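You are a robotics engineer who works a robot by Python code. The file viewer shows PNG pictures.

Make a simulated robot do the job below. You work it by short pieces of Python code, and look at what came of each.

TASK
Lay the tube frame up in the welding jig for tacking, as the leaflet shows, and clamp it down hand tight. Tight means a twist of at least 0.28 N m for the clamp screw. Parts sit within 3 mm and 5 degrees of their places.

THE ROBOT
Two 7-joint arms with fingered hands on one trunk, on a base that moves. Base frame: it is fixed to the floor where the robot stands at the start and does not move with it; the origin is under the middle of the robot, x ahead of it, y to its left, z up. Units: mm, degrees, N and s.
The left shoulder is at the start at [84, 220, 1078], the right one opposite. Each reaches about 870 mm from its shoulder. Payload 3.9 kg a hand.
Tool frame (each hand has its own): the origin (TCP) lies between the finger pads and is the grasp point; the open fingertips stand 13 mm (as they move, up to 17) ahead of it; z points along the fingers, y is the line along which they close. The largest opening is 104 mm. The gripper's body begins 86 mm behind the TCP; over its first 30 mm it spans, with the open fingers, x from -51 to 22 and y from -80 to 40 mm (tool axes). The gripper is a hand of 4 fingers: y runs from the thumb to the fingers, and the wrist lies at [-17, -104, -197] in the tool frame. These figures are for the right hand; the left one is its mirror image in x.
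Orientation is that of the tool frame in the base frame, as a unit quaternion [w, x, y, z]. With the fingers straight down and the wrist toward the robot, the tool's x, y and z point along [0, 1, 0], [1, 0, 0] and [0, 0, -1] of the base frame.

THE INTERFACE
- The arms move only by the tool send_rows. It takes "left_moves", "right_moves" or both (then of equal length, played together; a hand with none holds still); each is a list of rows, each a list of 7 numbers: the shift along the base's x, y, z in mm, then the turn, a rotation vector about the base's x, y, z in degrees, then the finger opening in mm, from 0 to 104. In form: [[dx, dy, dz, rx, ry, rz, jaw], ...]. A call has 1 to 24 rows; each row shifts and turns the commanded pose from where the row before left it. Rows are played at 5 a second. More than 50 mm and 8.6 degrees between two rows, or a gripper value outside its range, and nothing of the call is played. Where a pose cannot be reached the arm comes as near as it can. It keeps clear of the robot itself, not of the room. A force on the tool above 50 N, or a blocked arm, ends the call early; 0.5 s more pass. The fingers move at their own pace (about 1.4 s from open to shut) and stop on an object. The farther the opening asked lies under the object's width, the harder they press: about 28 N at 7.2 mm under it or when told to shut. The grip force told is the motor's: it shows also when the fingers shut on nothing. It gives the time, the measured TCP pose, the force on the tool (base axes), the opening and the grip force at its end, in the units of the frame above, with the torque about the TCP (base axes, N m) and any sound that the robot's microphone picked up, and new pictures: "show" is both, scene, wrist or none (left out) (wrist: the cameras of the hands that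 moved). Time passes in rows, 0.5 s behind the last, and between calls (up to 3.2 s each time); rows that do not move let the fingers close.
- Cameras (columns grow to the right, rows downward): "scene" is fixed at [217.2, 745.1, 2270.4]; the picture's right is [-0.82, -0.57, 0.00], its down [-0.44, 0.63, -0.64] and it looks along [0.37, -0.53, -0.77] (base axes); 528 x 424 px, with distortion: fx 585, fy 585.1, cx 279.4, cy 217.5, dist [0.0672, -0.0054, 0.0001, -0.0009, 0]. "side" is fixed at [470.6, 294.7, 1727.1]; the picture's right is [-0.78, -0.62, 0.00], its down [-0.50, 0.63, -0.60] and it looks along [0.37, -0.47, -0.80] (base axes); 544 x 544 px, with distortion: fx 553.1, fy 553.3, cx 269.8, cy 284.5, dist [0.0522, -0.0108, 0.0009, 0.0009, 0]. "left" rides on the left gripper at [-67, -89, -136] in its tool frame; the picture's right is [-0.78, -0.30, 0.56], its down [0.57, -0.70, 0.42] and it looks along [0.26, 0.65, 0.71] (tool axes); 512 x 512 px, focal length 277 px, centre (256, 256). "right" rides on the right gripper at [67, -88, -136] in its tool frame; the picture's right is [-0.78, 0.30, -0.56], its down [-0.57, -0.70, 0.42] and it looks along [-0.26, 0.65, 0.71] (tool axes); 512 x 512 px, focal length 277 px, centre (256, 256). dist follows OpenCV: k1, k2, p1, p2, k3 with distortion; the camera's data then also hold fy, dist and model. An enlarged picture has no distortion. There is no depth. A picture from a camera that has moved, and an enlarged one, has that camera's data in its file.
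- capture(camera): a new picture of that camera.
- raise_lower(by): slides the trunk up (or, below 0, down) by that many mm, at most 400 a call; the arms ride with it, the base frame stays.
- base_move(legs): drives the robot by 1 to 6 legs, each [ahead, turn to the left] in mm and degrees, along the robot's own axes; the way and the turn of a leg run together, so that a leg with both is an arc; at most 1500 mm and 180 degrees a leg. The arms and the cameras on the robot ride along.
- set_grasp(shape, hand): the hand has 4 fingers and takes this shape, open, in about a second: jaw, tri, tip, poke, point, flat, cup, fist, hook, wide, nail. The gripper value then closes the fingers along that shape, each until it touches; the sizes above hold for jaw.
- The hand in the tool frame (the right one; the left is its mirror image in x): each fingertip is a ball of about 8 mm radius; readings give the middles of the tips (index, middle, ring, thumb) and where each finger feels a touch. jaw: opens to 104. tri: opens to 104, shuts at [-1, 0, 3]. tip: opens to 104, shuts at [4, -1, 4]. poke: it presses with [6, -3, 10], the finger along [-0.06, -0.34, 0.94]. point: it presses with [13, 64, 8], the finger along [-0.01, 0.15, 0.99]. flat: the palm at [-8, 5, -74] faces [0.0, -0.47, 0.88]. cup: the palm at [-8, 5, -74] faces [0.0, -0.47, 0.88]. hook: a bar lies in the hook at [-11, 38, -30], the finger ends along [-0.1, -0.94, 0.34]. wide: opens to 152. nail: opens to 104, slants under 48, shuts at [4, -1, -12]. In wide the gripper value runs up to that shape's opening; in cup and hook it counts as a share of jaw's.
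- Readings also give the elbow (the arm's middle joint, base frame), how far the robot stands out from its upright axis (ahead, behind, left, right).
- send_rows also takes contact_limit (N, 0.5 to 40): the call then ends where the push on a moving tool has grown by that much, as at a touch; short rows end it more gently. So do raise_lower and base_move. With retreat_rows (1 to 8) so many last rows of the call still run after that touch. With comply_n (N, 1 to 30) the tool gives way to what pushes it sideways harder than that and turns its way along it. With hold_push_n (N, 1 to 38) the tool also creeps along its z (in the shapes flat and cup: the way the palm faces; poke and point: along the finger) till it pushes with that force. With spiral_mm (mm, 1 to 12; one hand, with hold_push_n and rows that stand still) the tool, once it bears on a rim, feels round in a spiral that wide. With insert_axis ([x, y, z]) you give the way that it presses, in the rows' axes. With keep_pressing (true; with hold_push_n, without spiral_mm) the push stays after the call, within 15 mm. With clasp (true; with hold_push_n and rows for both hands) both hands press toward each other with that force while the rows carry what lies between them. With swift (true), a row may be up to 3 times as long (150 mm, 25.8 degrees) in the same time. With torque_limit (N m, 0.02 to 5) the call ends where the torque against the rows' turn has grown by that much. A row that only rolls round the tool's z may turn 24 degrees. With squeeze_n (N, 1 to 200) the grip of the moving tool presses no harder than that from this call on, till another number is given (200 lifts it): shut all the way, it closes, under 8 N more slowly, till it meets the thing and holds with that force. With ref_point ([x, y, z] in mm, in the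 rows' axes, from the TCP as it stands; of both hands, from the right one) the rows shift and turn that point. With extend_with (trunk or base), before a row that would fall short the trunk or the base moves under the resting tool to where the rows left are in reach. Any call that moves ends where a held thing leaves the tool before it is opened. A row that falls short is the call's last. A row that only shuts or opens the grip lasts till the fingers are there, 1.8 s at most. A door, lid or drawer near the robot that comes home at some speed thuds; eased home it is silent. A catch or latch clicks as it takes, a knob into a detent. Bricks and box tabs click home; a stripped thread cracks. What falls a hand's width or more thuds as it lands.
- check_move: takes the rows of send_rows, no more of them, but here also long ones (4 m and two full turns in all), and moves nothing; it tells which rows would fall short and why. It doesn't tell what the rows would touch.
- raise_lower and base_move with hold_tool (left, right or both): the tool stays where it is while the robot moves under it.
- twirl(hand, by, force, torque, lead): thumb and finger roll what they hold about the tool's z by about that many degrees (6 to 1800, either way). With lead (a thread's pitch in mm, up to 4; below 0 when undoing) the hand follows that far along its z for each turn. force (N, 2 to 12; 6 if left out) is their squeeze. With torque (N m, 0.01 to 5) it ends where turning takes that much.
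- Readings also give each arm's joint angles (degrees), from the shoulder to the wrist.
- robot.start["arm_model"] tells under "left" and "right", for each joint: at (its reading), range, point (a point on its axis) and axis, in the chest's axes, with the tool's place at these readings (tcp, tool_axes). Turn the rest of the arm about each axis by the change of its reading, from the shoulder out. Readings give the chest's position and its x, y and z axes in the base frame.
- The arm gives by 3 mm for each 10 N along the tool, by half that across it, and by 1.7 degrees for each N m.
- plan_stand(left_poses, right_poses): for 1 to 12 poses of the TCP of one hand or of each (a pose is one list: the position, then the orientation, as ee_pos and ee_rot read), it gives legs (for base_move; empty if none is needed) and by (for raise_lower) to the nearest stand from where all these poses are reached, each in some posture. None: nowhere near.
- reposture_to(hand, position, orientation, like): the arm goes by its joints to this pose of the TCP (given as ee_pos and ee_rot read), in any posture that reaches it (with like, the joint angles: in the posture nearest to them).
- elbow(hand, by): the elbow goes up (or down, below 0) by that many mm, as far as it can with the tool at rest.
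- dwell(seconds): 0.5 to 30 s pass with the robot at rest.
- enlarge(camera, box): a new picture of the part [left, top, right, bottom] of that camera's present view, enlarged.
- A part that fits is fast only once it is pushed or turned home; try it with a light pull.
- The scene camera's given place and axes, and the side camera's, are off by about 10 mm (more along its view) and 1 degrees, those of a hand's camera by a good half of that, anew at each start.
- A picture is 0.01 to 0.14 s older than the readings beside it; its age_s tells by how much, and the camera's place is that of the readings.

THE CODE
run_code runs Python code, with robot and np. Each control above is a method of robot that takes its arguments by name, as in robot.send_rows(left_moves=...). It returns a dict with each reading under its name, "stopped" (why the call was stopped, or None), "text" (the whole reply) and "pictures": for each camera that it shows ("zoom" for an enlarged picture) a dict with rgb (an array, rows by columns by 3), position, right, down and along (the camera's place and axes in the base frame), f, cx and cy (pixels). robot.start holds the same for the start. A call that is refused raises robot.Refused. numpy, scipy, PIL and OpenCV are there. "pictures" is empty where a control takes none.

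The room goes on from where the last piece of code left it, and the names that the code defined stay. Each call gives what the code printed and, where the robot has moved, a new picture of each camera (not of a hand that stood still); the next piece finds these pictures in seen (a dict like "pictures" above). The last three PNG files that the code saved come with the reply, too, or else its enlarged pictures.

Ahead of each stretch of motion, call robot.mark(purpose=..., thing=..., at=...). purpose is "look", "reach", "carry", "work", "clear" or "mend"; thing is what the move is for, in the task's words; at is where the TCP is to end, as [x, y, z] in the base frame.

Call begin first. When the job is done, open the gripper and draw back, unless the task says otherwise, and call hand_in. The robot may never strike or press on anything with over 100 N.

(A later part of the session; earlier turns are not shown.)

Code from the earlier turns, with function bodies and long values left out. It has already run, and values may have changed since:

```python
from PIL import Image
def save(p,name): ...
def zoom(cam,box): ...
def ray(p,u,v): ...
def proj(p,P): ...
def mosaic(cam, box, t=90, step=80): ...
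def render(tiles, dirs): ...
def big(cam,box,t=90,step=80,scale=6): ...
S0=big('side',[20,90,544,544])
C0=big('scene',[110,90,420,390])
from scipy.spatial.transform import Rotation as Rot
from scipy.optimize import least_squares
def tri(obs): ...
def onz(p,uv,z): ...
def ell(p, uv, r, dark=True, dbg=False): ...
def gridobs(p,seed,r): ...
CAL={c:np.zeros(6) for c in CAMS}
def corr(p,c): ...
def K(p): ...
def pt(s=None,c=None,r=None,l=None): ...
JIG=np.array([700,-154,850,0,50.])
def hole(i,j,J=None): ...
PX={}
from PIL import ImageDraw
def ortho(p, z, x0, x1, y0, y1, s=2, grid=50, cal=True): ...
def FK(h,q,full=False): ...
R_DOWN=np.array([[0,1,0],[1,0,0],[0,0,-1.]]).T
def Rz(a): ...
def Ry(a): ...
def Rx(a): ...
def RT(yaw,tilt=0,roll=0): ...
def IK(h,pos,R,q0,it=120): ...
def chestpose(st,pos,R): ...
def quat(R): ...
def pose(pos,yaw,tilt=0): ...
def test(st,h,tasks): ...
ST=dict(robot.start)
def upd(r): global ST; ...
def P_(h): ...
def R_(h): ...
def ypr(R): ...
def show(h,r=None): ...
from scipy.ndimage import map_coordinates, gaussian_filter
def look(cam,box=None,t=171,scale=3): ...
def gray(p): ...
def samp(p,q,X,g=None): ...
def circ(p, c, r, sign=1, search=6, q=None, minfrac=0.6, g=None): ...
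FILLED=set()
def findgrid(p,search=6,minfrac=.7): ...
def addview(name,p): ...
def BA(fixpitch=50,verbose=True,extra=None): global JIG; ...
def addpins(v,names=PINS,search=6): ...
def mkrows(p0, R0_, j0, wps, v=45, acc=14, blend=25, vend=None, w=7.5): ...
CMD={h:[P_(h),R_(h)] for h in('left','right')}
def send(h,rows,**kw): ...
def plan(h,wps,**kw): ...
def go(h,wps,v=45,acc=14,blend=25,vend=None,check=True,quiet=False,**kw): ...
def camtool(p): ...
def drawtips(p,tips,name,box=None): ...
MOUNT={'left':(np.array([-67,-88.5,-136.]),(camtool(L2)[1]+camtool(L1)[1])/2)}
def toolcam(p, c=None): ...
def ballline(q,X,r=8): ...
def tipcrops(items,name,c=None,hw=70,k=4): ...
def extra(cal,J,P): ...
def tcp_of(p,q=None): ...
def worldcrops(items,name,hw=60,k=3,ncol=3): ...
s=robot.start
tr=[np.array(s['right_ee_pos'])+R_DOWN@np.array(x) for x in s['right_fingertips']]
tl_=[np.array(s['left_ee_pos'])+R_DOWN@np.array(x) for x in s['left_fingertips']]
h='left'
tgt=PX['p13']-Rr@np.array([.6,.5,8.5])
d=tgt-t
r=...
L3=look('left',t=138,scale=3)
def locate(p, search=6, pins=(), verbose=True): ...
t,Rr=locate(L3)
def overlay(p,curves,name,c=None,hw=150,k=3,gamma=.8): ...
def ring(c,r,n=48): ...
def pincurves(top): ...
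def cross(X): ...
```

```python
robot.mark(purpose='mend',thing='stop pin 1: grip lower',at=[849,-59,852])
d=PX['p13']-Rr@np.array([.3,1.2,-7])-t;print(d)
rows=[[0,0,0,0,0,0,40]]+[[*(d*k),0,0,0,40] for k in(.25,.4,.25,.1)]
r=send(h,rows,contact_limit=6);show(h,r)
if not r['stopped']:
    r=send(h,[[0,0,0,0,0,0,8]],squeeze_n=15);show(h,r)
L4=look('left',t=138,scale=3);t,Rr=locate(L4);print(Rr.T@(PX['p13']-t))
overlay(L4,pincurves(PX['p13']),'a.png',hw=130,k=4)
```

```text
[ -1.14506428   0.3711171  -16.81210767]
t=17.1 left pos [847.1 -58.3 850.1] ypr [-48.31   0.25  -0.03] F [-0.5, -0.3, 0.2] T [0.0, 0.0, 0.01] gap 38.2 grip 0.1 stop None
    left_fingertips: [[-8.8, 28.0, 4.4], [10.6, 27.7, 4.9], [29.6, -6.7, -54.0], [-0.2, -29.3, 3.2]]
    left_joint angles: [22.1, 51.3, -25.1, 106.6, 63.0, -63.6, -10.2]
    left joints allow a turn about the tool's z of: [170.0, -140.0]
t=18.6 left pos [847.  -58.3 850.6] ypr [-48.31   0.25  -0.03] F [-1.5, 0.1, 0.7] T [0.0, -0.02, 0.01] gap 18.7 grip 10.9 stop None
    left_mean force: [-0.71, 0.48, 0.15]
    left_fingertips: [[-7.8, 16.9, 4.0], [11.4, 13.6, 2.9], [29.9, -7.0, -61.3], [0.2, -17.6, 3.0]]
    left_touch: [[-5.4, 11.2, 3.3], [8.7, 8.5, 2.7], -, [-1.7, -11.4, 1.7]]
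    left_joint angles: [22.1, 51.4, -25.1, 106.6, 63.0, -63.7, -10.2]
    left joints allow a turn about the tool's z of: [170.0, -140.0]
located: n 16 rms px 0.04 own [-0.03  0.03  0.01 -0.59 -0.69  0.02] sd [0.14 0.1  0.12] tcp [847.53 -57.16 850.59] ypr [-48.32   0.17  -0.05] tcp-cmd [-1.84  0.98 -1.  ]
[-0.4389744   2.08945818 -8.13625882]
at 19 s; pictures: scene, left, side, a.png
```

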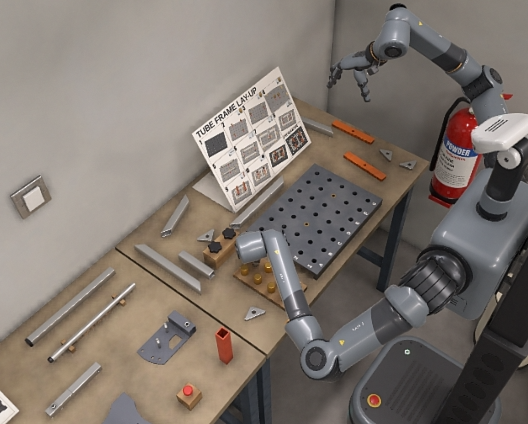

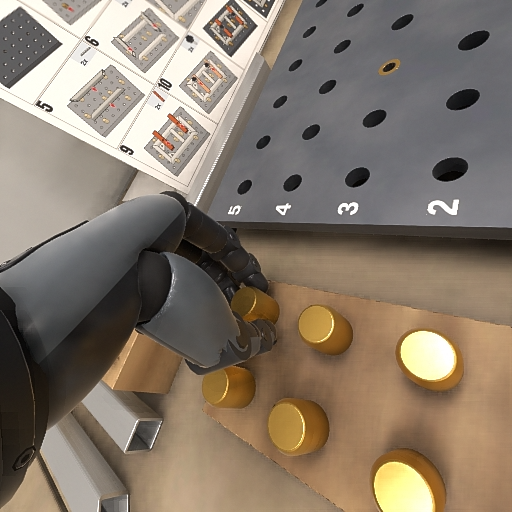

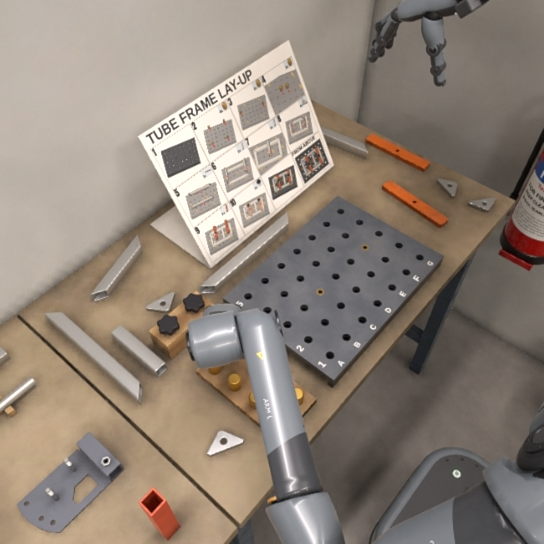

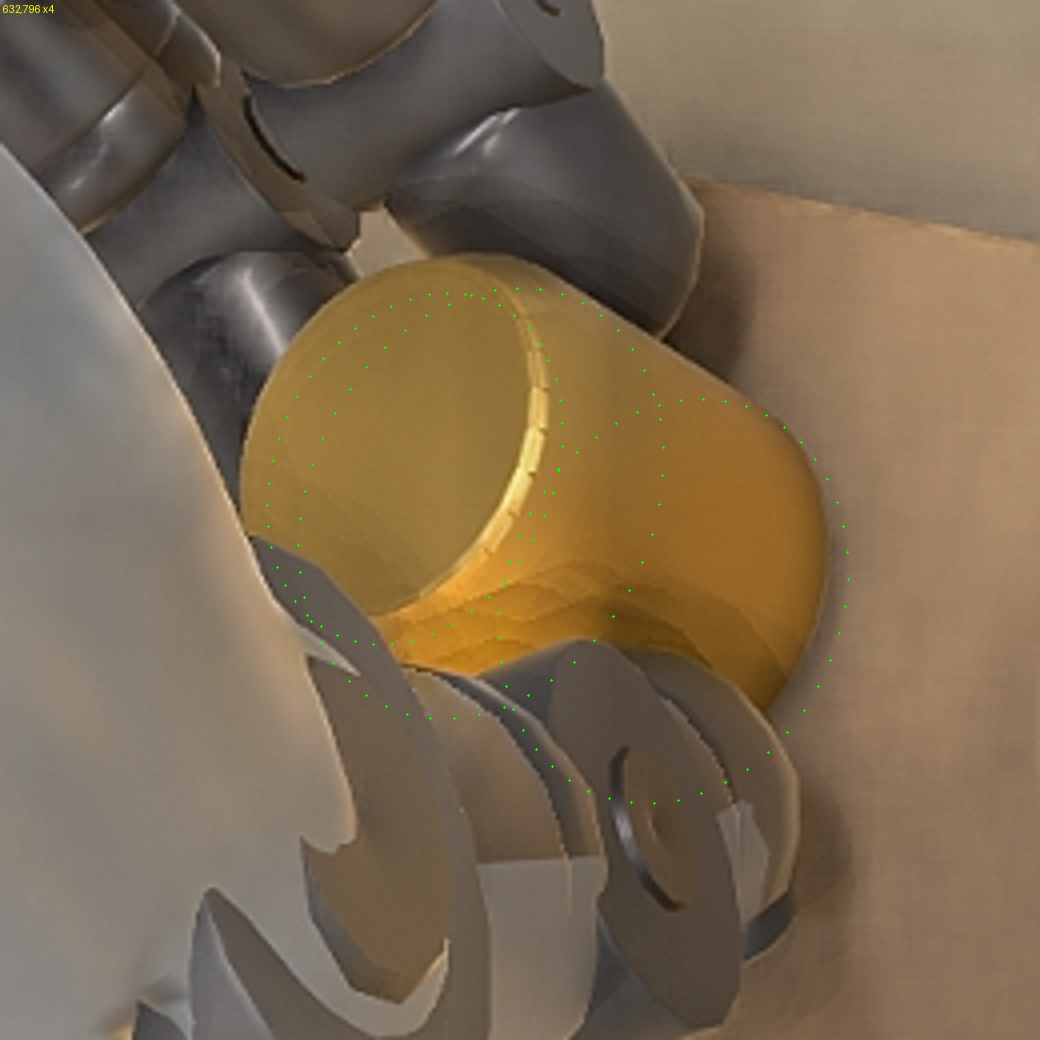

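```python
robot.mark(purpose='carry',thing='stop pin 1 to hole B5',at=list(hole(1,4)+[0,0,18]))
pin_t=Rr.T@(PX['p13']-t);t_grasp=t.copy()
rack_top=PX['p13']-[0,0,26]
d=hole(1,4)-rack_top;print(d)
c=CMD[h][0]
r=go(h,[(c+[0,0,44],),(c+d+[0,0,28],),(c+d+[0,0,22],)],v=32,acc=10,blend=22)
L5=look('left',t=138,scale=3);t,Rr=locate(L5)
top=t+Rr@pin_t;print(top-hole(1,4))
Z=dict(zoom('left',[215,265,315,365]),cam='left',own=L5['own'])
overlay(Z,pincurves(top)+[ring(hole(1,4),8),ring(top-[0,0,38],7.5)],'a.png',hw=256,k=2)
```

```text
[  46.34749073 -152.96302792   16.67394341]
t=21.0 left pos [ 895.1 -212.3  889.6] ypr [-48.16  -0.04   0.11] F [0.4, 0.4, -0.8] T [-0.02, 0.01, -0.02] gap 17.4 grip 15.4 stop None
    left_fingertips: [[-7.8, 16.9, 4.0], [11.4, 13.6, 2.9], [29.7, -5.3, -64.3], [-0.1, -15.6, 2.4]]
    left_touch: [[-5.8, 12.0, 3.7], [7.6, 8.5, 3.7], -, [-0.8, -11.1, 3.0]]
    left_joint angles: [42.0, 34.8, -38.1, 95.4, 51.9, -67.6, 3.4]
    left joints allow a turn about the tool's z of: [80.0, -110.0]
located: n 18 rms px 0.05 own [-0.07 -0.01 -0.03 -0.57  0.85 -0.1 ] sd [0.15 0.12 0.08] tcp [ 894.34 -210.81  889.49] ypr [-48.3   -0.13   0.22] tcp-cmd [-1.38  0.29 -0.76]
[ 0.40292383 -0.67759661 48.24227001]
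at 21 s; pictures: scene, left, side, a.png
```

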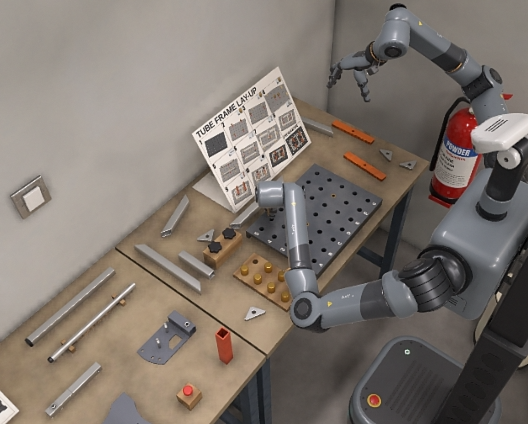

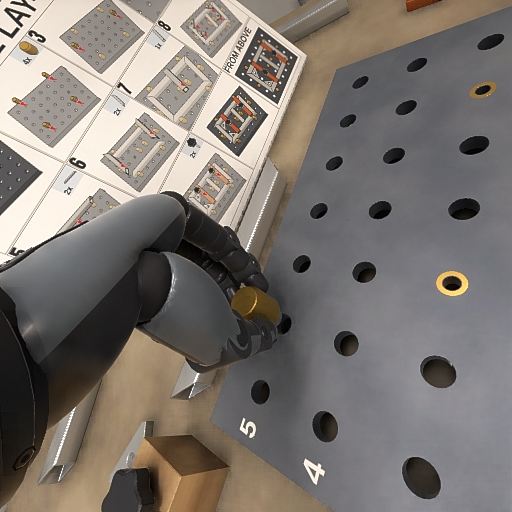

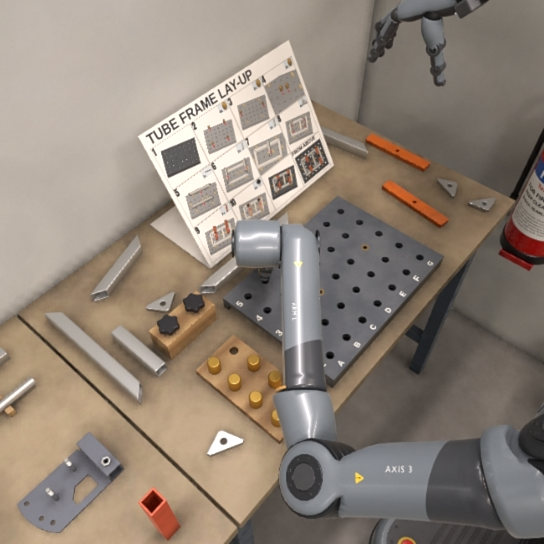

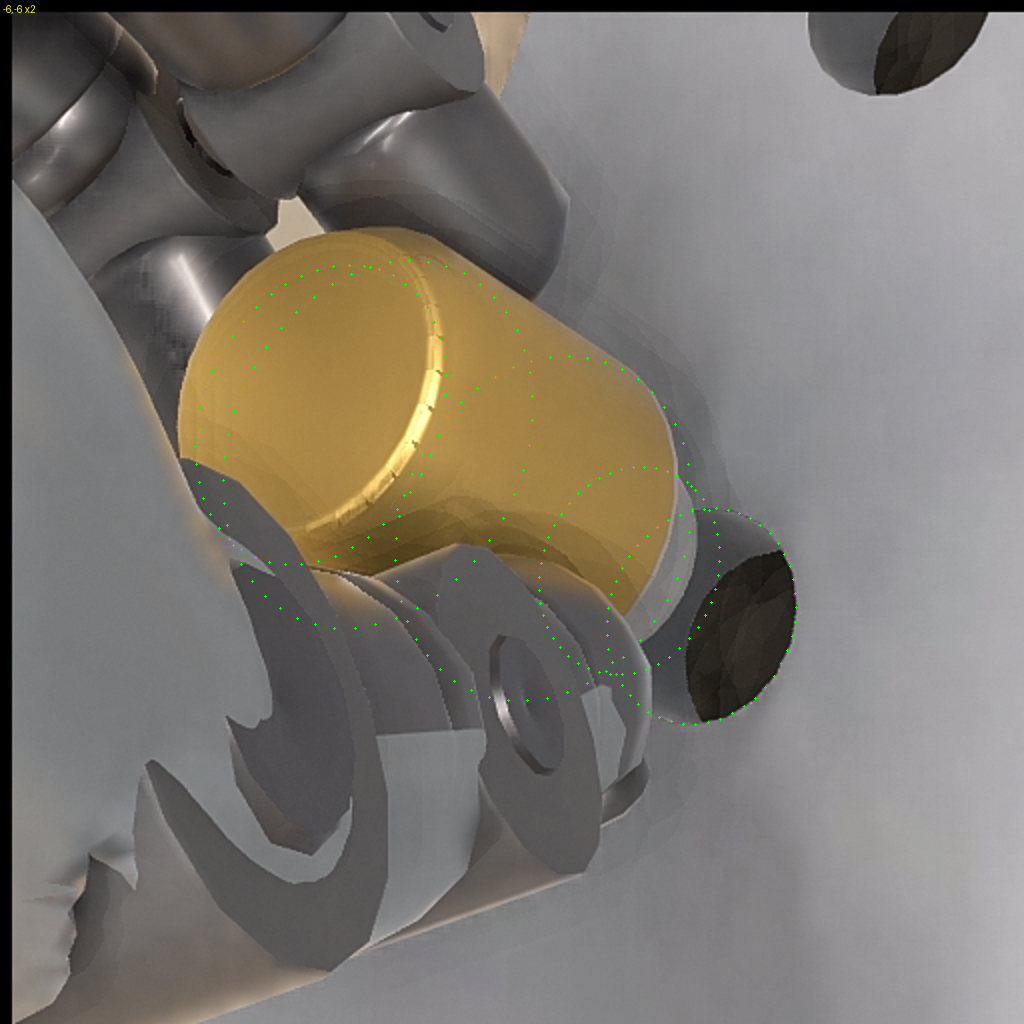

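```python
from scipy.spatial import ConvexHull
def colg(p,sig=.8):
    k='cg%s'%sig
    if k not in p: p[k]=[gaussian_filter(p['rgb'][...,c].astype(np.float32),sig) for c in range(3)]
    return p[k]
def edge_search(p,uv,n,w,mode='any',sig=.8):
    s=np.arange(-w,w+.01,.5);Q=uv[:,None]+n[:,None]*s[None,:,None]
    I=np.stack([map_coordinates(c,[Q[...,1],Q[...,0]],order=1,mode='nearest') for c in colg(p,sig)],-1)
    if mode=='gold': D=-np.gradient((I[...,0]-I[...,2])/(I[...,0]+I[...,2]+20)*200,axis=1)*2
    elif mode=='line':
        g=I.mean(-1);D=(g-gaussian_filter(g,(0,8)))
    else: D=np.linalg.norm(np.gradient(I,axis=1),axis=-1)*2/1.7
    D=D*np.exp(-.5*(s/(w*1.0))**2)
    k=D.argmax(1);m=D.max(1);kk=np.clip(k,1,len(s)-2);i=np.arange(len(k))
    a,b,c=D[i,kk-1],D[i,kk],D[i,kk+1];off=np.clip(.5*(a-c)/np.minimum(a-2*b+c,-1e-6),-1,1)
    return s[kk]+off*.5,np.where((k>0)&(k<len(s)-1),m,0)
def pin_model(q,x,shape):
    # x: head-bottom centre (3), tilt about x,y (deg)
    r0,dz,r1,Hh,rl=shape
    Rm=Rot.from_rotvec(np.radians([x[3],x[4],0])).as_matrix()
    P=np.concatenate([ring([0,0,Hh],r0,96),ring([0,0,Hh-dz],r1,96),ring([0,0,0],r1,96)])@Rm.T+x[:3]
    rim=ring([0,0,Hh],rl,96)@Rm.T+x[:3]
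    return proj(q,P),proj(q,rim),rim
def hullsamples(U,step=3):
    v=U[ConvexHull(U).vertices];e=np.roll(v,-1,0)-v;l=np.linalg.norm(e,axis=1);S=np.r_[0,np.cumsum(l)]
    s=np.arange(0,S[-1],step);i=np.searchsorted(S,s,'right')-1;t_=e[i]/l[i,None]
    return v[i]+t_*(s-S[i])[:,None],np.c_[t_[:,1],-t_[:,0]]
def fitpin(p,x0,shape,free_shape=False,prior=(3,3,2,4,4),mode='gold',ws=(2.5,1.5,.8,.5),mask=None):
    q=K(p);x=np.array(x0,float);sh=np.array(shape,float);pxmm=q['f']/((x[:3]-q['position'])@q['along'])
    for w in ws:
        U,rim,rim3=pin_model(q,x,sh);uv,n=hullsamples(U)
        o,m=edge_search(p,uv,n,w*pxmm,mode);ok=m>4
        if mask is not None: ok&=mask(uv)
        E=(uv+n*o[:,None])[ok];N=n[ok]
        tc=np.roll(rim,-1,0)-np.roll(rim,1,0);tc/=np.linalg.norm(tc,axis=1)[:,None];nr=np.c_[tc[:,1],-tc[:,0]]
        nr*=np.sign(((rim-rim.mean(0))*nr).sum(1))[:,None]
        ax=proj(q,x[:3])-rim.mean(0);ax/=np.linalg.norm(ax);sel=nr@ax>.5
        if mask is not None: sel&=mask(rim)
        o2,m2=edge_search(p,rim[sel],nr[sel],w*pxmm,'line',1.5);ok2=m2>6
        E2=(rim[sel]+nr[sel]*o2[:,None])[ok2];N2=nr[sel][ok2]
        def f(y):
            U,rim,_=pin_model(q,y[:5],y[5:] if free_shape else sh)
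            r=((U@N.T).max(0)-(E*N).sum(1))/pxmm/.1
            r2=((rim@N2.T).max(0)-(E2*N2).sum(1))/pxmm/.15
            return np.r_[r,r2],(y[:5]-x0)/np.array(prior)
        sc=max(1,w*2)
        s=least_squares(lambda y:np.r_[(lambda a:np.sign(a)*sc*np.sqrt(np.log1p((a/sc)**2)))(f(y)[0]),f(y)[1]*2],np.r_[x,sh] if free_shape else x)
        x=s.x[:5]
        if free_shape: sh=s.x[5:]
    r=f(s.x)[0]
    return x,sh,(np.abs(r)<2).sum(),len(r)
SH=[9.9,5,12,25.5,9.6]
for n in('p03','p12','p02'):
    x,sh,a,b=fitpin(L3,np.r_[PX[n]-[0,0,25.5],0,0],SH,True,prior=(1,1,.02,.02,.02),mode='any',ws=(1,.6,.4))
    print(n,(x[:3]-PX[n]).round(2),sh.round(2),a,b)
```

```text
p03 [  0.34  -0.1  -25.5 ] [10.1   4.48 12.   25.67  9.69] 135 138
p12 [  0.22  -0.08 -25.5 ] [ 9.49  5.76 12.03 25.38  9.28] 154 164
p02 [  0.2    0.04 -25.5 ] [ 2.1   4.65 12.01 25.26  9.21] 175 194
at 21 s; pictures: none, as the robot has not moved
```

```python
SH=[10,5,12,25.4,9.6]
def pinpose(p,top,name=None,**kw):
    x,sh,a,b=fitpin(p,np.r_[top-[0,0,25.4],0,0],SH,**kw)
    Rm=Rot.from_rotvec(np.radians([x[3],x[4],0])).as_matrix()
    if name:
        cur=[c@Rm.T+x[:3] for c in(ring([0,0,25.4],9.6),ring([0,0,20.4],12),ring([0,0,0],12),ring([0,0,-12],7))]
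        overlay(p,cur,name,hw=256,k=2)
    print('pin fit',a,'/',b,'shift',(x[:3]-top+[0,0,25.4]).round(2),'tilt',x[3:].round(1))
    return x,x[:3]+Rm@[0,0,-11],Rm
x,tip,Rm=pinpose(Z,top,'a.png');print(tip-hole(1,4),'head centre in tool',Rr.T@(x[:3]+Rm@[0,0,14]-t))
x4,tip4,Rm4=pinpose(L4,PX['p13'],mode='any');print(tip4-PX['p13'])
```

```text
pin fit 159 / 182 shift [ 0.25 -0.44  1.93] tilt [ 2.3 -0.2]
[ 0.68752515 -0.68042616 13.77900254] head centre in tool [-0.98094164  2.94020506  1.34645815]
pin fit 113 / 133 shift [ 0.05 -0.54  1.8 ] tilt [0.5 1.3]
[ -0.18837395  -0.45267736 -34.597407  ]
at 21 s; pictures: a.png
```

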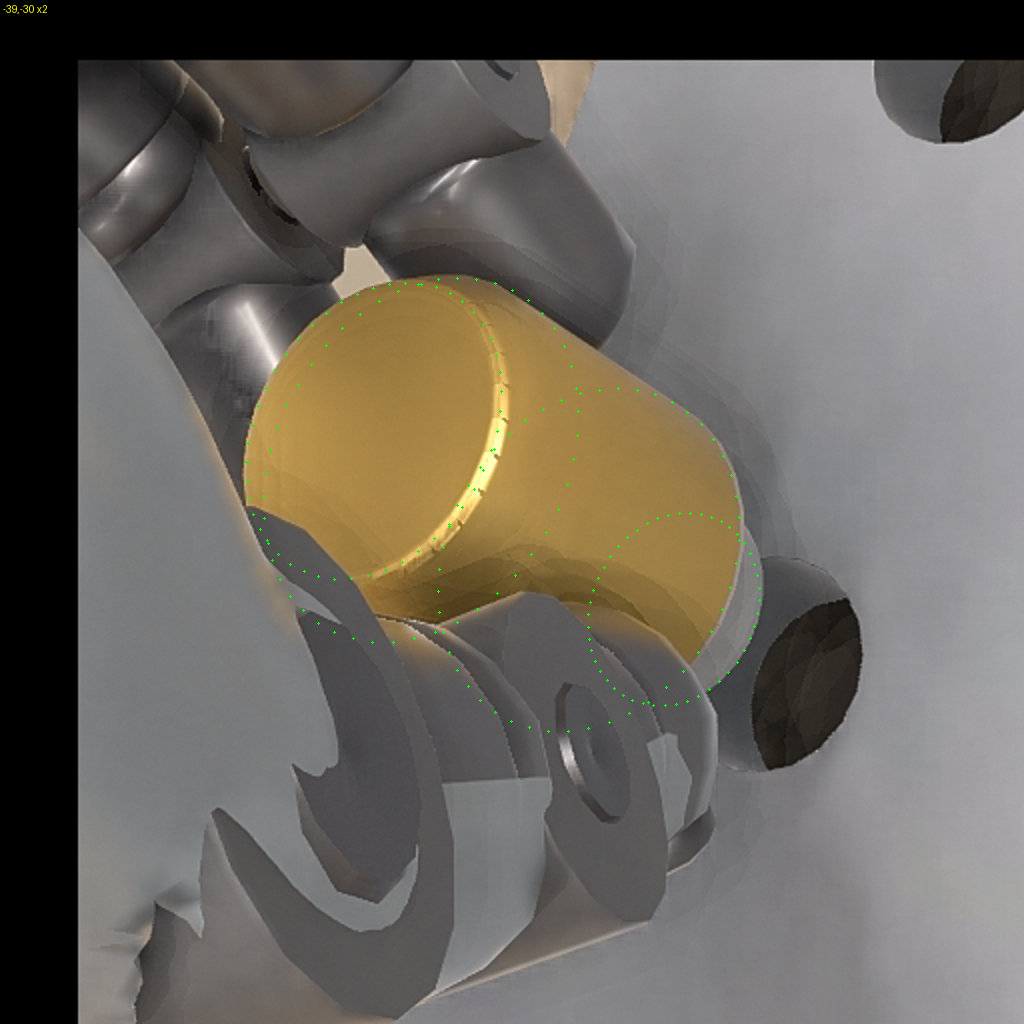

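```python
e=hole(1,4)-(x[:3]+Rm@[0,0,-8]);hgt=x[2]-JIG[2]
c=CMD[h][0].copy()
r=go(h,[(c+[e[0],e[1],-8],),(c+[e[0],e[1],-hgt-2],)],v=5,acc=5,blend=3,contact_limit=5)
print(c[2]-hgt)
L6=look('left',t=138,scale=3);t,Rr=locate(L6)
Z=dict(zoom('left',[215,265,315,365]),cam='left',own=L6['own'])
x,tip,Rm=pinpose(Z,hole(1,4)+[0,0,25.4],'a.png')
```

```text
t=23.2 left pos [ 893.6 -210.3  866.7] ypr [-48.16  -0.04   0.11] F [-0.6, -0.3, 0.8] T [-0.02, -0.06, -0.03] gap 16.8 grip 15.7 stop stopped in row 7 (left hand): the force on the tool changed by as much as was asked; the commanded pose now lies on the row's line, as far along as the tool got
    left_fingertips: [[-7.9, 16.2, 4.8], [11.3, 13.0, 2.7], [29.7, -5.3, -64.3], [0.9, -17.3, 1.4]]
    left_touch: [[-5.3, 12.5, 3.5], [8.0, 9.3, 2.3], -, [-1.4, -10.9, 3.1]]
    left_joint angles: [40.4, 34.2, -39.1, 93.9, 50.8, -65.1, 2.4]
    left joints allow a turn about the tool's z of: [80.0, -150.0]
    stopped in row 7 (left hand): the force on the tool changed by as much as was asked; the commanded pose now lies on the row's line, as far along as the tool got
865.487492309077
located: n 18 rms px 0.05 own [-0.09  0.01 -0.07  0.16  1.01 -1.05] sd [0.12 0.1  0.06] tcp [ 893.63 -209.76  866.54] ypr [-48.28  -0.21   0.24] tcp-cmd [ 0.03  0.54 -0.16]
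pin fit 164 / 176 shift [-0.52 -0.01  2.15] tilt [ 1.2 -0.5]
at 23 s; pictures: scene, left, side, a.png
```

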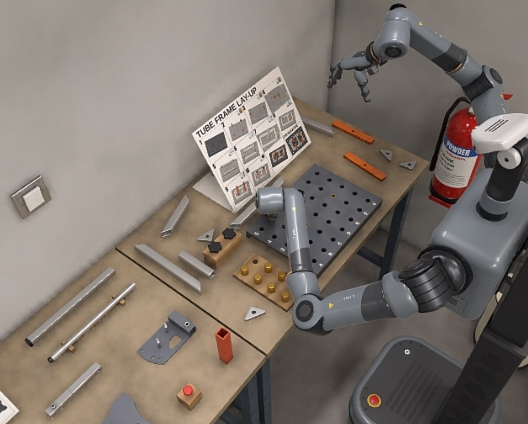

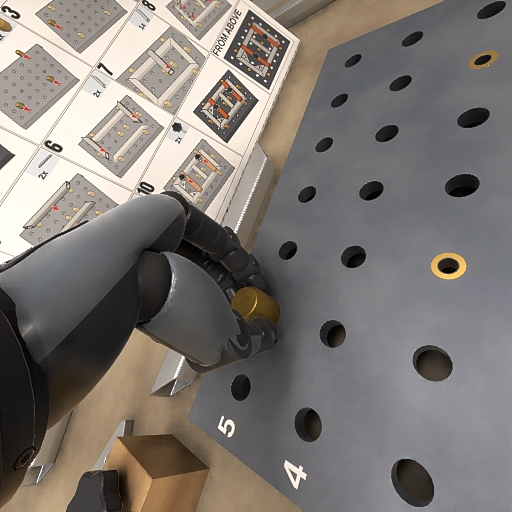

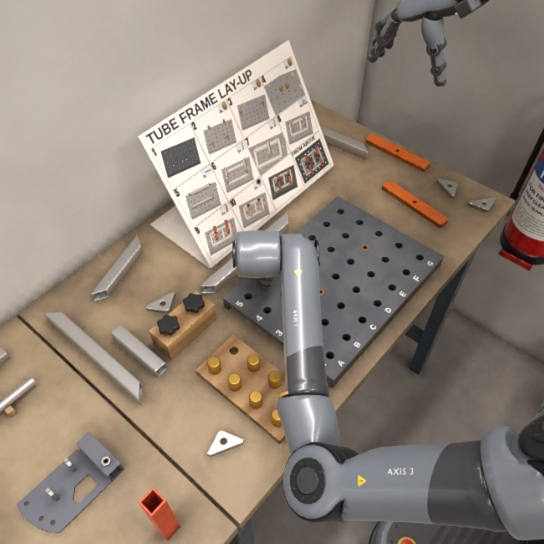

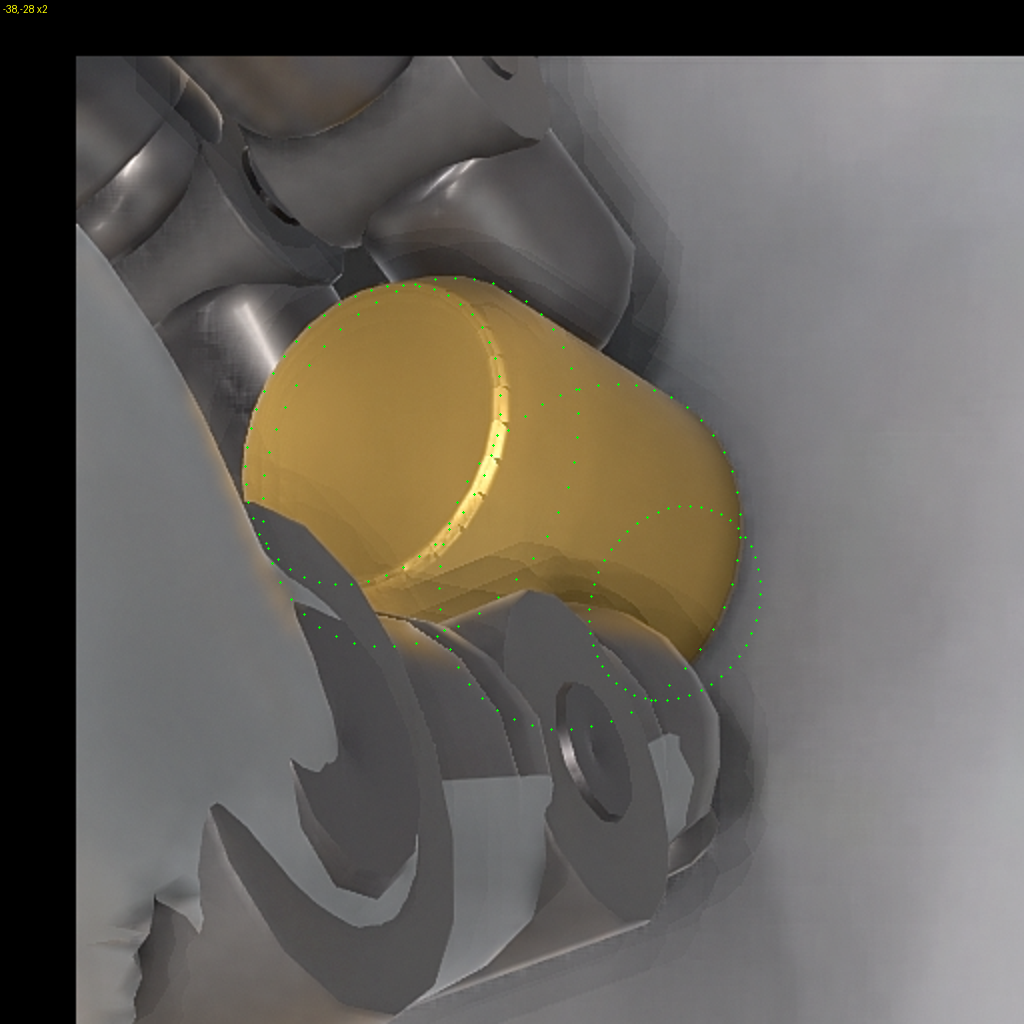

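```python
robot.mark(purpose='work',thing='press stop pin 1 home in B5',at=list(hole(1,4)+[0,0,16]))
r=send(h,[[0,0,0,0,0,0,8]]*3,hold_push_n=7);show(h,r)
L7=look('left',t=138,scale=3);t,Rr=locate(L7)
Z=dict(zoom('left',[215,265,315,365]),cam='left',own=L7['own'])
x,tip,Rm=pinpose(Z,hole(1,4)+[0,0,25.4],'a.png')
```

```text
t=23.9 left pos [ 893.6 -210.6  866.2] ypr [-48.16  -0.3    0.13] F [-2.1, 1.5, 3.5] T [0.01, 0.01, 0.01] gap 16.7 grip 15.4 stop None
    left_mean force: [-1.36, 1.01, 3.0]
    left_fingertips: [[-7.9, 16.2, 4.8], [11.0, 12.7, 1.7], [29.7, -5.3, -64.3], [0.7, -16.6, 3.1]]
    left_touch: [[-5.7, 11.7, 4.0], [8.2, 9.1, 2.6], -, [-1.1, -11.1, 2.9]]
    left_joint angles: [40.4, 34.1, -39.1, 93.8, 50.6, -64.9, 2.4]
    left joints allow a turn about the tool's z of: [80.0, -150.0]
located: n 18 rms px 0.07 own [-0.08 -0.1   0.09  0.27  0.58 -0.14] sd [0.12 0.1  0.06] tcp [ 893.69 -210.08  866.02] ypr [-48.28  -0.32   0.27] tcp-cmd [ 0.09  0.22 -0.68]
pin fit 161 / 173 shift [-0.56  0.01  1.95] tilt [ 0.6 -0.9]
at 24 s; pictures: scene, side, a.png
```

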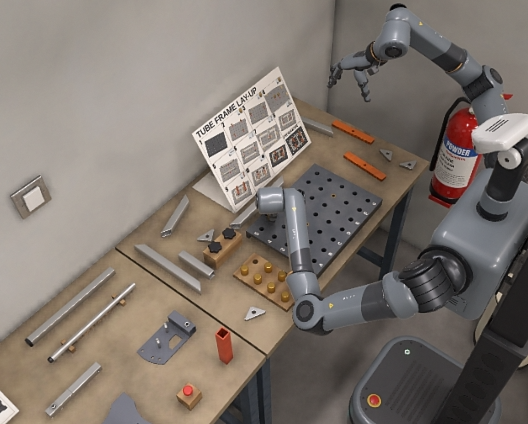

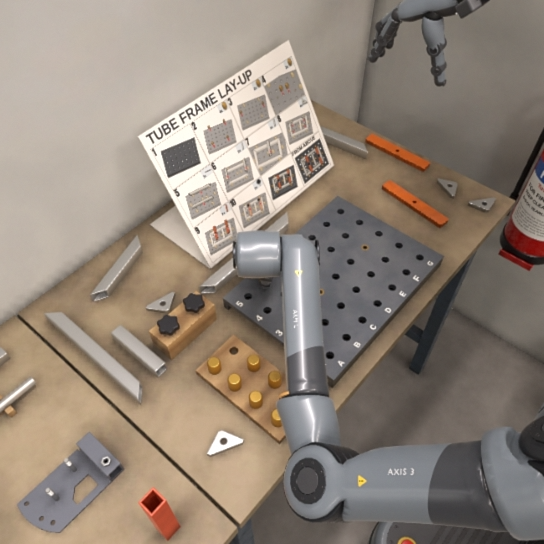

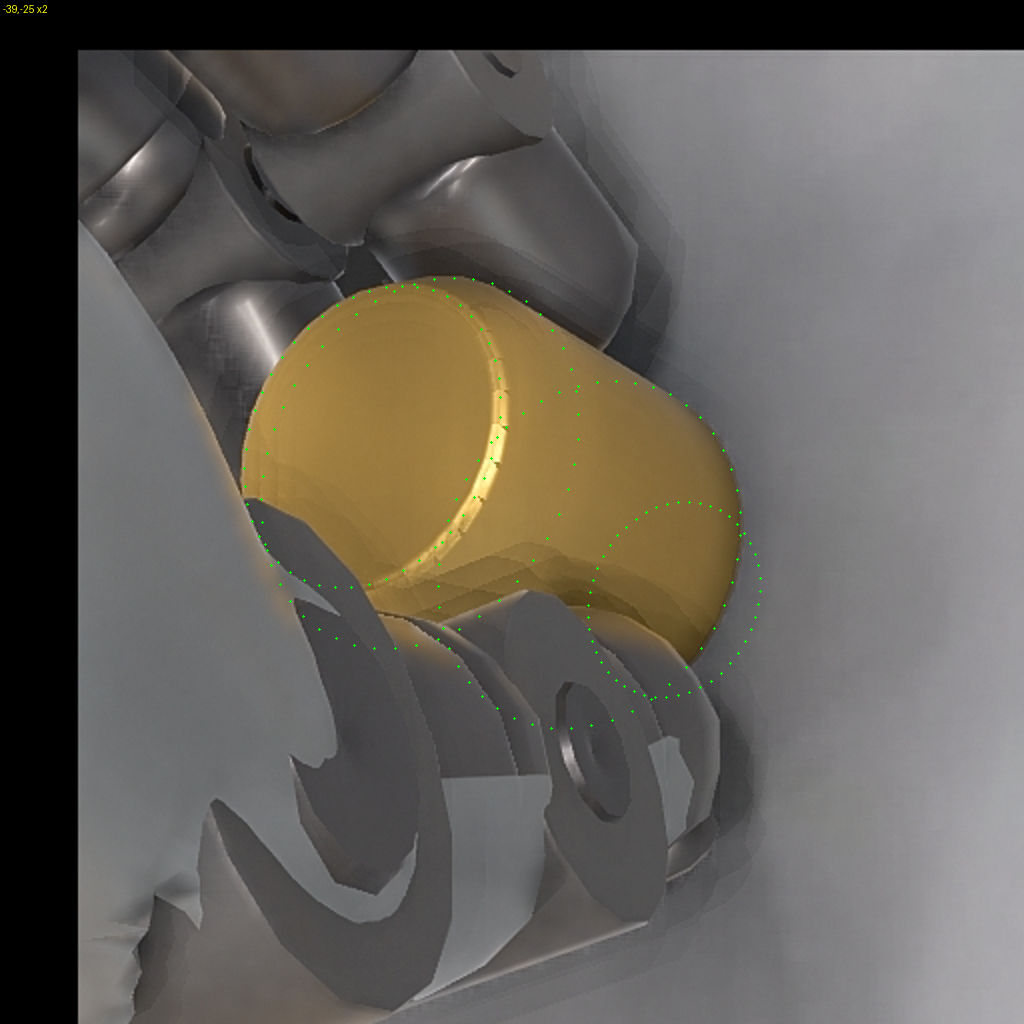

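```python
MOUNT['left']=(MOUNT['left'][0]+[-.5,-2.5,-1.5],MOUNT['left'][1])
FILLED.add((1,4))
t,Rr=tcp_of(L7);CMD[h]=[t.copy(),CMD[h][1]];print(t,ypr(CMD[h][1]))
RP=RT(-48.3)
PIN_T=np.array([-.5,.8,-9.5])
def fetch_pin(n,zc=897):
    g=PX[n]-RP@PIN_T
    robot.mark(purpose='clear',thing='stop pin, let go',at=[*CMD[h][0][:2],zc])
    r=send(h,[[0,0,0,0,0,0,42]])
    robot.mark(purpose='reach',thing='next stop pin in the rack',at=list(g))
    c=CMD[h][0]
    r=go(h,[([c[0],c[1],zc+8],),([g[0],g[1],zc],RP),(g,)],v=40,acc=12,vend=6,blend=20,quiet=True)
    if r['stopped']: show(h,r);return
    r=send(h,[[0,0,0,0,0,0,8]],squeeze_n=15);show(h,r)
    V=look('left',t=138,scale=3);t,Rr=locate(V);print('pin in tool',Rr.T@(PX[n]-t))
    CMD[h][0]=t.copy()
    return V
V=fetch_pin('p03')
def side_pin(i,j,name=None):
    q=K(S0);top=hole(i,j)+[0,0,26];base=corr(dict(robot.start['pictures']['side']),CAL['side']);u,v=proj(base,top-[0,0,13])
    z=dict(zoom('side',[u-45,v-45,u+45,v+45]),cam='side')
    e=circ(z,top,9.6,-1,3,None,.5,gaussian_filter(z['rgb'][...,1].astype(np.float32),.6))
    print('pin',(i,j),'top off',None if e is None else (e[0]-top).round(2),e and e[1:])
    return overlay(z,pincurves(top),name,hw=100,k=3)
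side_pin(1,4,'a.png')
```

```text
[ 895.73520938 -211.61554062  864.53682388] [-48.16362825  -0.04091713   0.10704937]
t=30.2 left pos [850.3  -7.3 850.5] ypr [-48.16  -0.08   0.21] F [-0.9, -0.8, 5.4] T [0.03, 0.07, 0.01] gap 14.7 grip 3.5 stop None
    left_mean force: [-0.17, 0.2, 3.59]
    left_fingertips: [[-8.2, 17.1, 5.0], [11.2, 14.9, 4.0], [29.5, -6.7, -54.4], [-0.2, -19.0, 3.6]]
    left_touch: [[-7.1, 12.2, 6.0], [7.1, 9.2, 3.3], -, [-1.8, -17.8, 10.1]]
    left_joint angles: [19.0, 54.5, -20.0, 104.1, 68.8, -63.3, -17.6]
    left joints allow a turn about the tool's z of: [160.0, -120.0]
located: n 11 rms px 0.05 own [-0.07 -0.02  0.    0.61  0.46 -0.34] sd [0.21 0.14 0.17] tcp [852.02  -8.18 848.31] ypr [-48.3   -0.16   0.3 ] tcp-cmd [ 0.69 -0.03 -0.94]
pin in tool [ -0.93882492   0.34500239 -10.44470591]
pin (1, 4) top off [ 0.08 -0.14  0.  ] (np.float64(10.066150366284143), np.float64(0.9166666666666666))
at 30 s; pictures: scene, left, side, a.png
```

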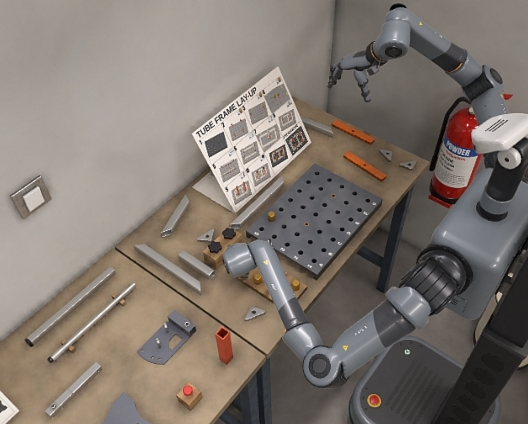

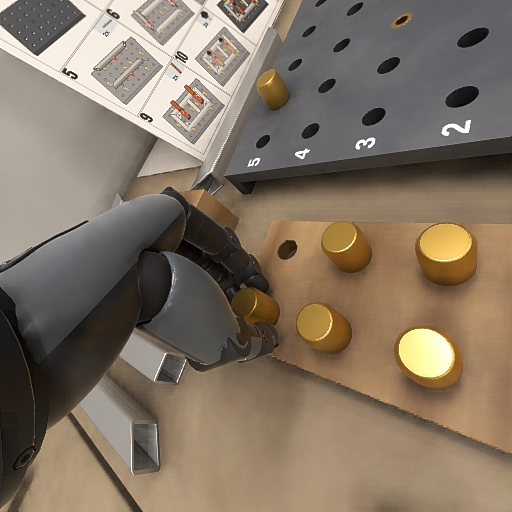

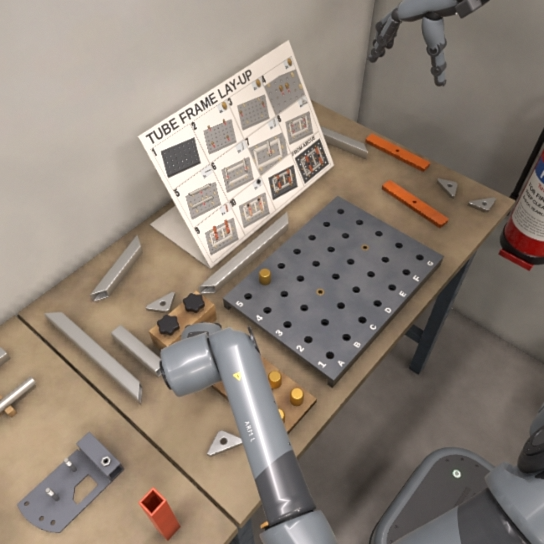

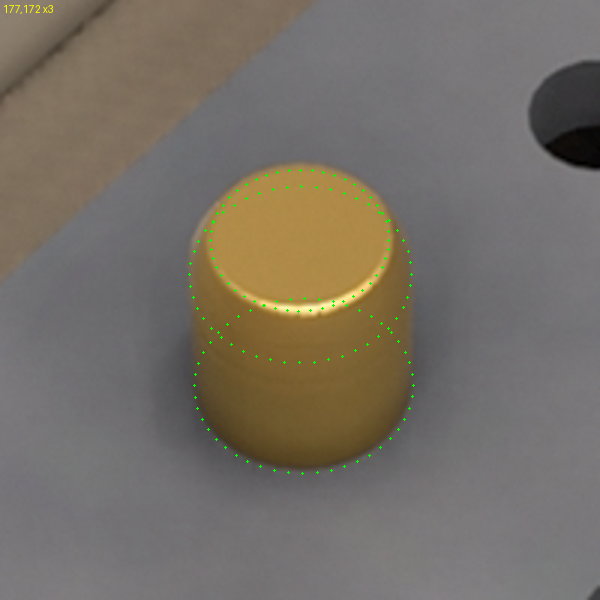

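```python
print(robot.capture(camera='left')['text'])
PIN_T=np.array([-.5,.8,-7.3])
def carry_pin(n,ij,zc=None,via=None):
    H_=hole(*ij)
    robot.mark(purpose='carry',thing='stop pin to hole %s%d'%('ABCDEFG'[ij[0]],ij[1]+1),at=list(H_+[0,0,18]))
    d=H_-(PX[n]-[0,0,26]);c=CMD[h][0].copy()
    up=zc if zc else 45
    wps=[(c+[0,0,max(up-8,44)],)]+([(np.r_[via,c[2]+up],)] if via is not None else [])+[(c+[d[0],d[1],up],),(c+d+[0,0,21],)]
    r=go(h,wps,v=38,acc=10,vend=7,blend=20)
    V=look('left',t=138,scale=3);t,Rr=locate(V);CMD[h][0]=t.copy()
    Z=dict(zoom('left',[215,265,315,365]),cam='left',own=V['own'])
    x,tip,Rm=pinpose(Z,t+Rr@(PIN_T+[0,0,-1]),'a.png')
    print('stem off',(x[:3]+Rm@[0,0,-8]-H_).round(2))
    return x,Rm
r=send(h,[[0,0,2,0,0,0,8],[0,0,1,0,0,0,8]]);show(h,r)
if ST['left_grasp_force']>8:
    CMD[h][0]=CMD[h][0]-[0,0,0]
    x,Rm=carry_pin('p03',(5,4),zc=48,via=[830,-215])
```

```text
taken
t=31.1 left pos [850.3  -7.5 850.2] ypr [-48.42  -0.09  -0.4 ] F [0.6, -0.4, -1.0] T [0.0, 0.0, 0.0] gap 14.6 grip 14.8 stop None
    left_fingertips: [[-7.6, 16.1, 4.6], [10.4, 13.5, 2.9], [29.8, -7.1, -60.2], [-0.2, -16.7, 3.4]]
    left_touch: [[-5.9, 12.5, 5.0], [7.9, 9.6, 2.7], -, [-1.9, -11.4, 3.2]]
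    left_joint angles: [19.2, 54.5, -19.9, 103.9, 69.4, -63.6, -17.6]
    left joints allow a turn about the tool's z of: [160.0, -120.0]
t=34.9 left pos [ 884.2 -409.4  887. ] ypr [-48.27  -0.03  -0.26] F [0.2, 0.3, -0.9] T [0.0, -0.03, 0.05] gap 14.8 grip 14.7 stop None
    left_fingertips: [[-8.1, 15.7, 4.2], [10.4, 13.5, 2.9], [30.3, -5.1, -64.2], [0.8, -17.0, 3.0]]
    left_touch: [[-5.2, 11.6, 2.7], [7.6, 8.6, 3.3], -, [-0.2, -11.5, 2.9]]
    left_joint angles: [59.2, 12.6, -53.4, 74.4, 43.8, -62.5, 18.9]
    left joints allow a turn about the tool's z of: [50.0, -80.0]
located: n 8 rms px 0.07 own [-0.05 -0.05 -0.01 -0.5   0.19 -0.49] sd [0.22 0.22 0.12] tcp [ 885.37 -410.    885.99] ypr [-48.24   0.05  -0.16] tcp-cmd [ 1.36  0.76 -2.96]
pin fit 170 / 190 shift [-1.17  0.8   4.42] tilt [ 2.4 -1.7]
stem off [ 1.15  1.87 15.93]
at 35 s; pictures: scene, left, side, a.png
```

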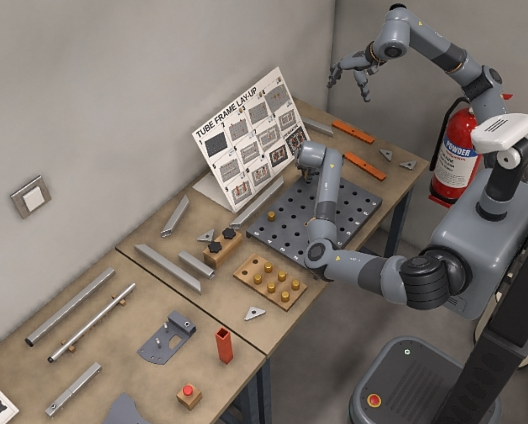

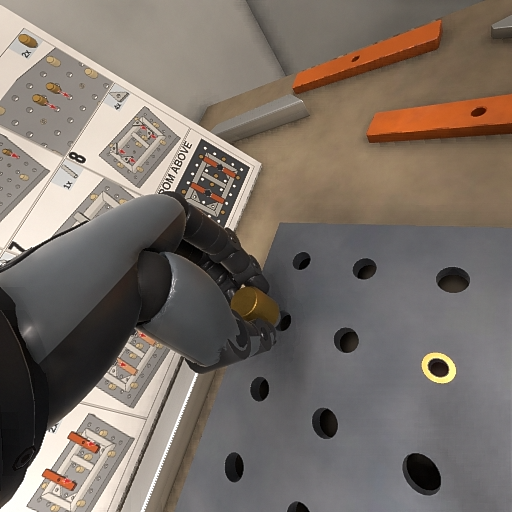

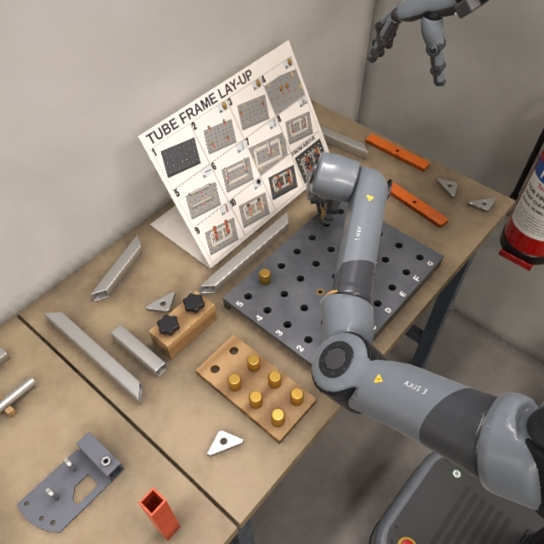

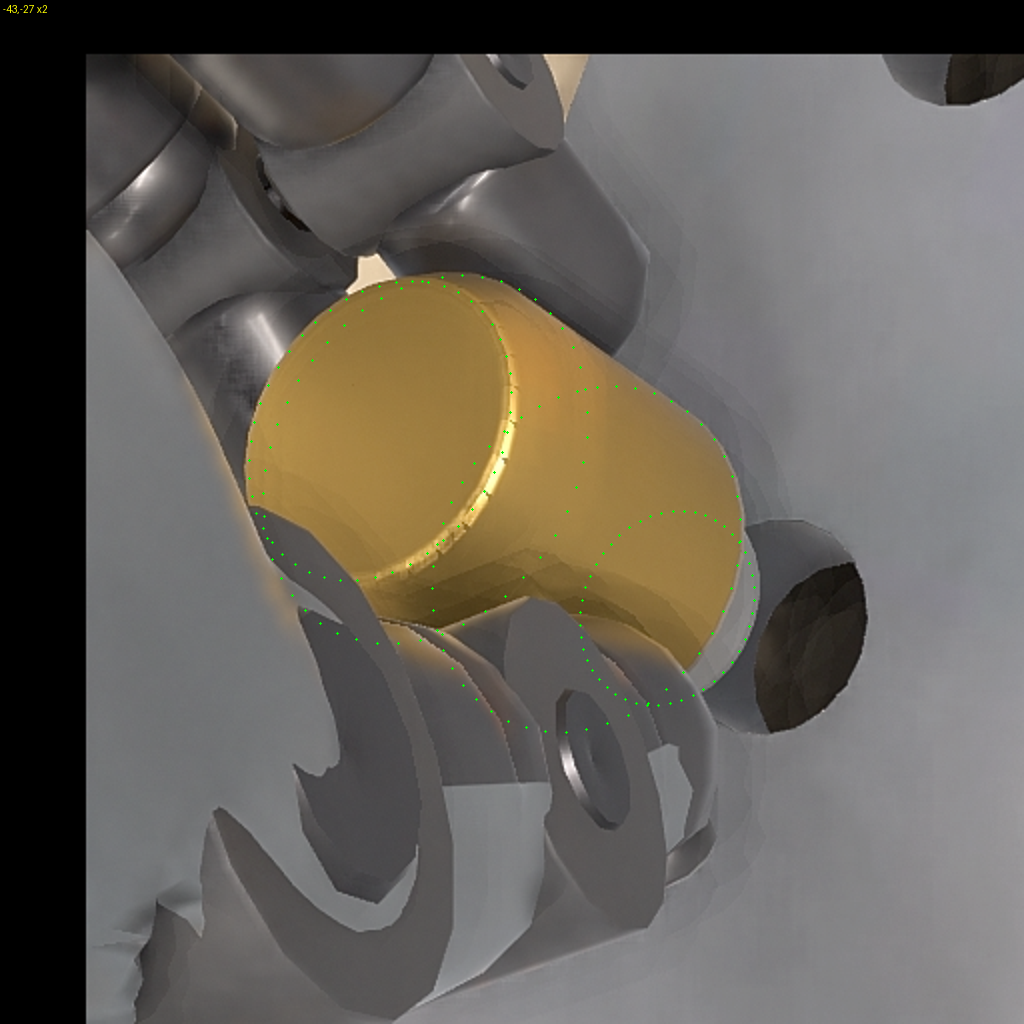

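```python
def seat_pin(ij,x,Rm):
    H_=hole(*ij);b=np.array([-.4,0,1.0])
    e=H_-(x[:3]-b+Rm@[0,0,-8]);hgt=x[2]-b[2]-.6-JIG[2]
    c=CMD[h][0].copy()
    r=go(h,[(c+[e[0],e[1],-6],),(c+[e[0],e[1],-hgt-2.5],)],v=5,acc=5,blend=3,contact_limit=6,quiet=True)
    show(h)
    V=look('left',t=138,scale=3);t,Rr=locate(V);CMD[h][0]=t.copy()
    Z=dict(zoom('left',[215,265,315,365]),cam='left',own=V['own'])
    x,tip,Rm=pinpose(Z,H_+[0,0,25.4],'b.png')
    ok=x[2]-JIG[2]<4 and np.linalg.norm(x[:2]-H_[:2])<2
    print('sunk',round(c[2]-t[2],1),'of',round(hgt,1),'OK' if ok else 'NOT SEATED')
    if ok: FILLED.add(ij)
    return ok
ok=seat_pin((5,4),x,Rm)
if ok:
    V=fetch_pin('p12')
    side_pin(5,4,'c.png')
```

```text
t=36.9 left pos [ 881.1 -411.5  865.7] ypr [-48.27  -0.03  -0.26] F [1.9, 2.0, 2.7] T [0.0, 0.02, 0.04] gap 14.6 grip 14.8 stop stopped in row 6 (left hand): the force on the tool changed by as much as was asked; the commanded pose now lies on the row's line, as far along as the tool got
located: n 8 rms px 0.09 own [-0.06 -0.06  0.01  0.05 -0.09 -0.15] sd [0.19 0.19 0.1 ] tcp [ 883.5  -411.89  864.18] ypr [-48.22  -0.1   -0.17] tcp-cmd [ 2.4  -0.39 -1.52]
pin fit 170 / 182 shift [-1.12 -0.06  2.51] tilt [ 2.3 -1.8]
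sunk 21.8 of 22.3 OK
t=43.5 left pos [794.  -56.  852.7] ypr [-48.16   0.31   0.48] F [-1.0, -0.1, -0.7] T [0.04, 0.01, 0.0] gap 19.3 grip 14.9 stop None
    left_mean force: [-0.16, 0.05, -0.07]
    left_fingertips: [[-7.8, 16.0, 2.9], [11.2, 16.0, 3.3], [30.5, -6.5, -58.9], [0.1, -16.2, 2.5]]
    left_touch: [[-4.8, 12.0, 3.3], [8.6, 12.0, 3.9], -, [0.9, -9.7, 1.9]]
    left_joint angles: [14.4, 60.9, -25.8, 118.9, 62.7, -58.2, -3.4]
    left joints allow a turn about the tool's z of: [180.0, -130.0]
located: n 20 rms px 0.04 own [ 0.02 -0.04 -0.06 -0.4   0.92 -1.56] sd [0.13 0.09 0.1 ] tcp [797.18 -56.46 850.81] ypr [-48.27   0.14   0.47] tcp-cmd [-1.42 -1.18 -0.6 ]
pin in tool [ 1.41449442  0.84716867 -7.89482199]
pin (5, 4) top off [-0.47  0.    0.  ] (np.float64(10.171926426078915), np.float64(0.9027777777777778))
at 44 s; pictures: scene, left, side, b.png, c.png
```

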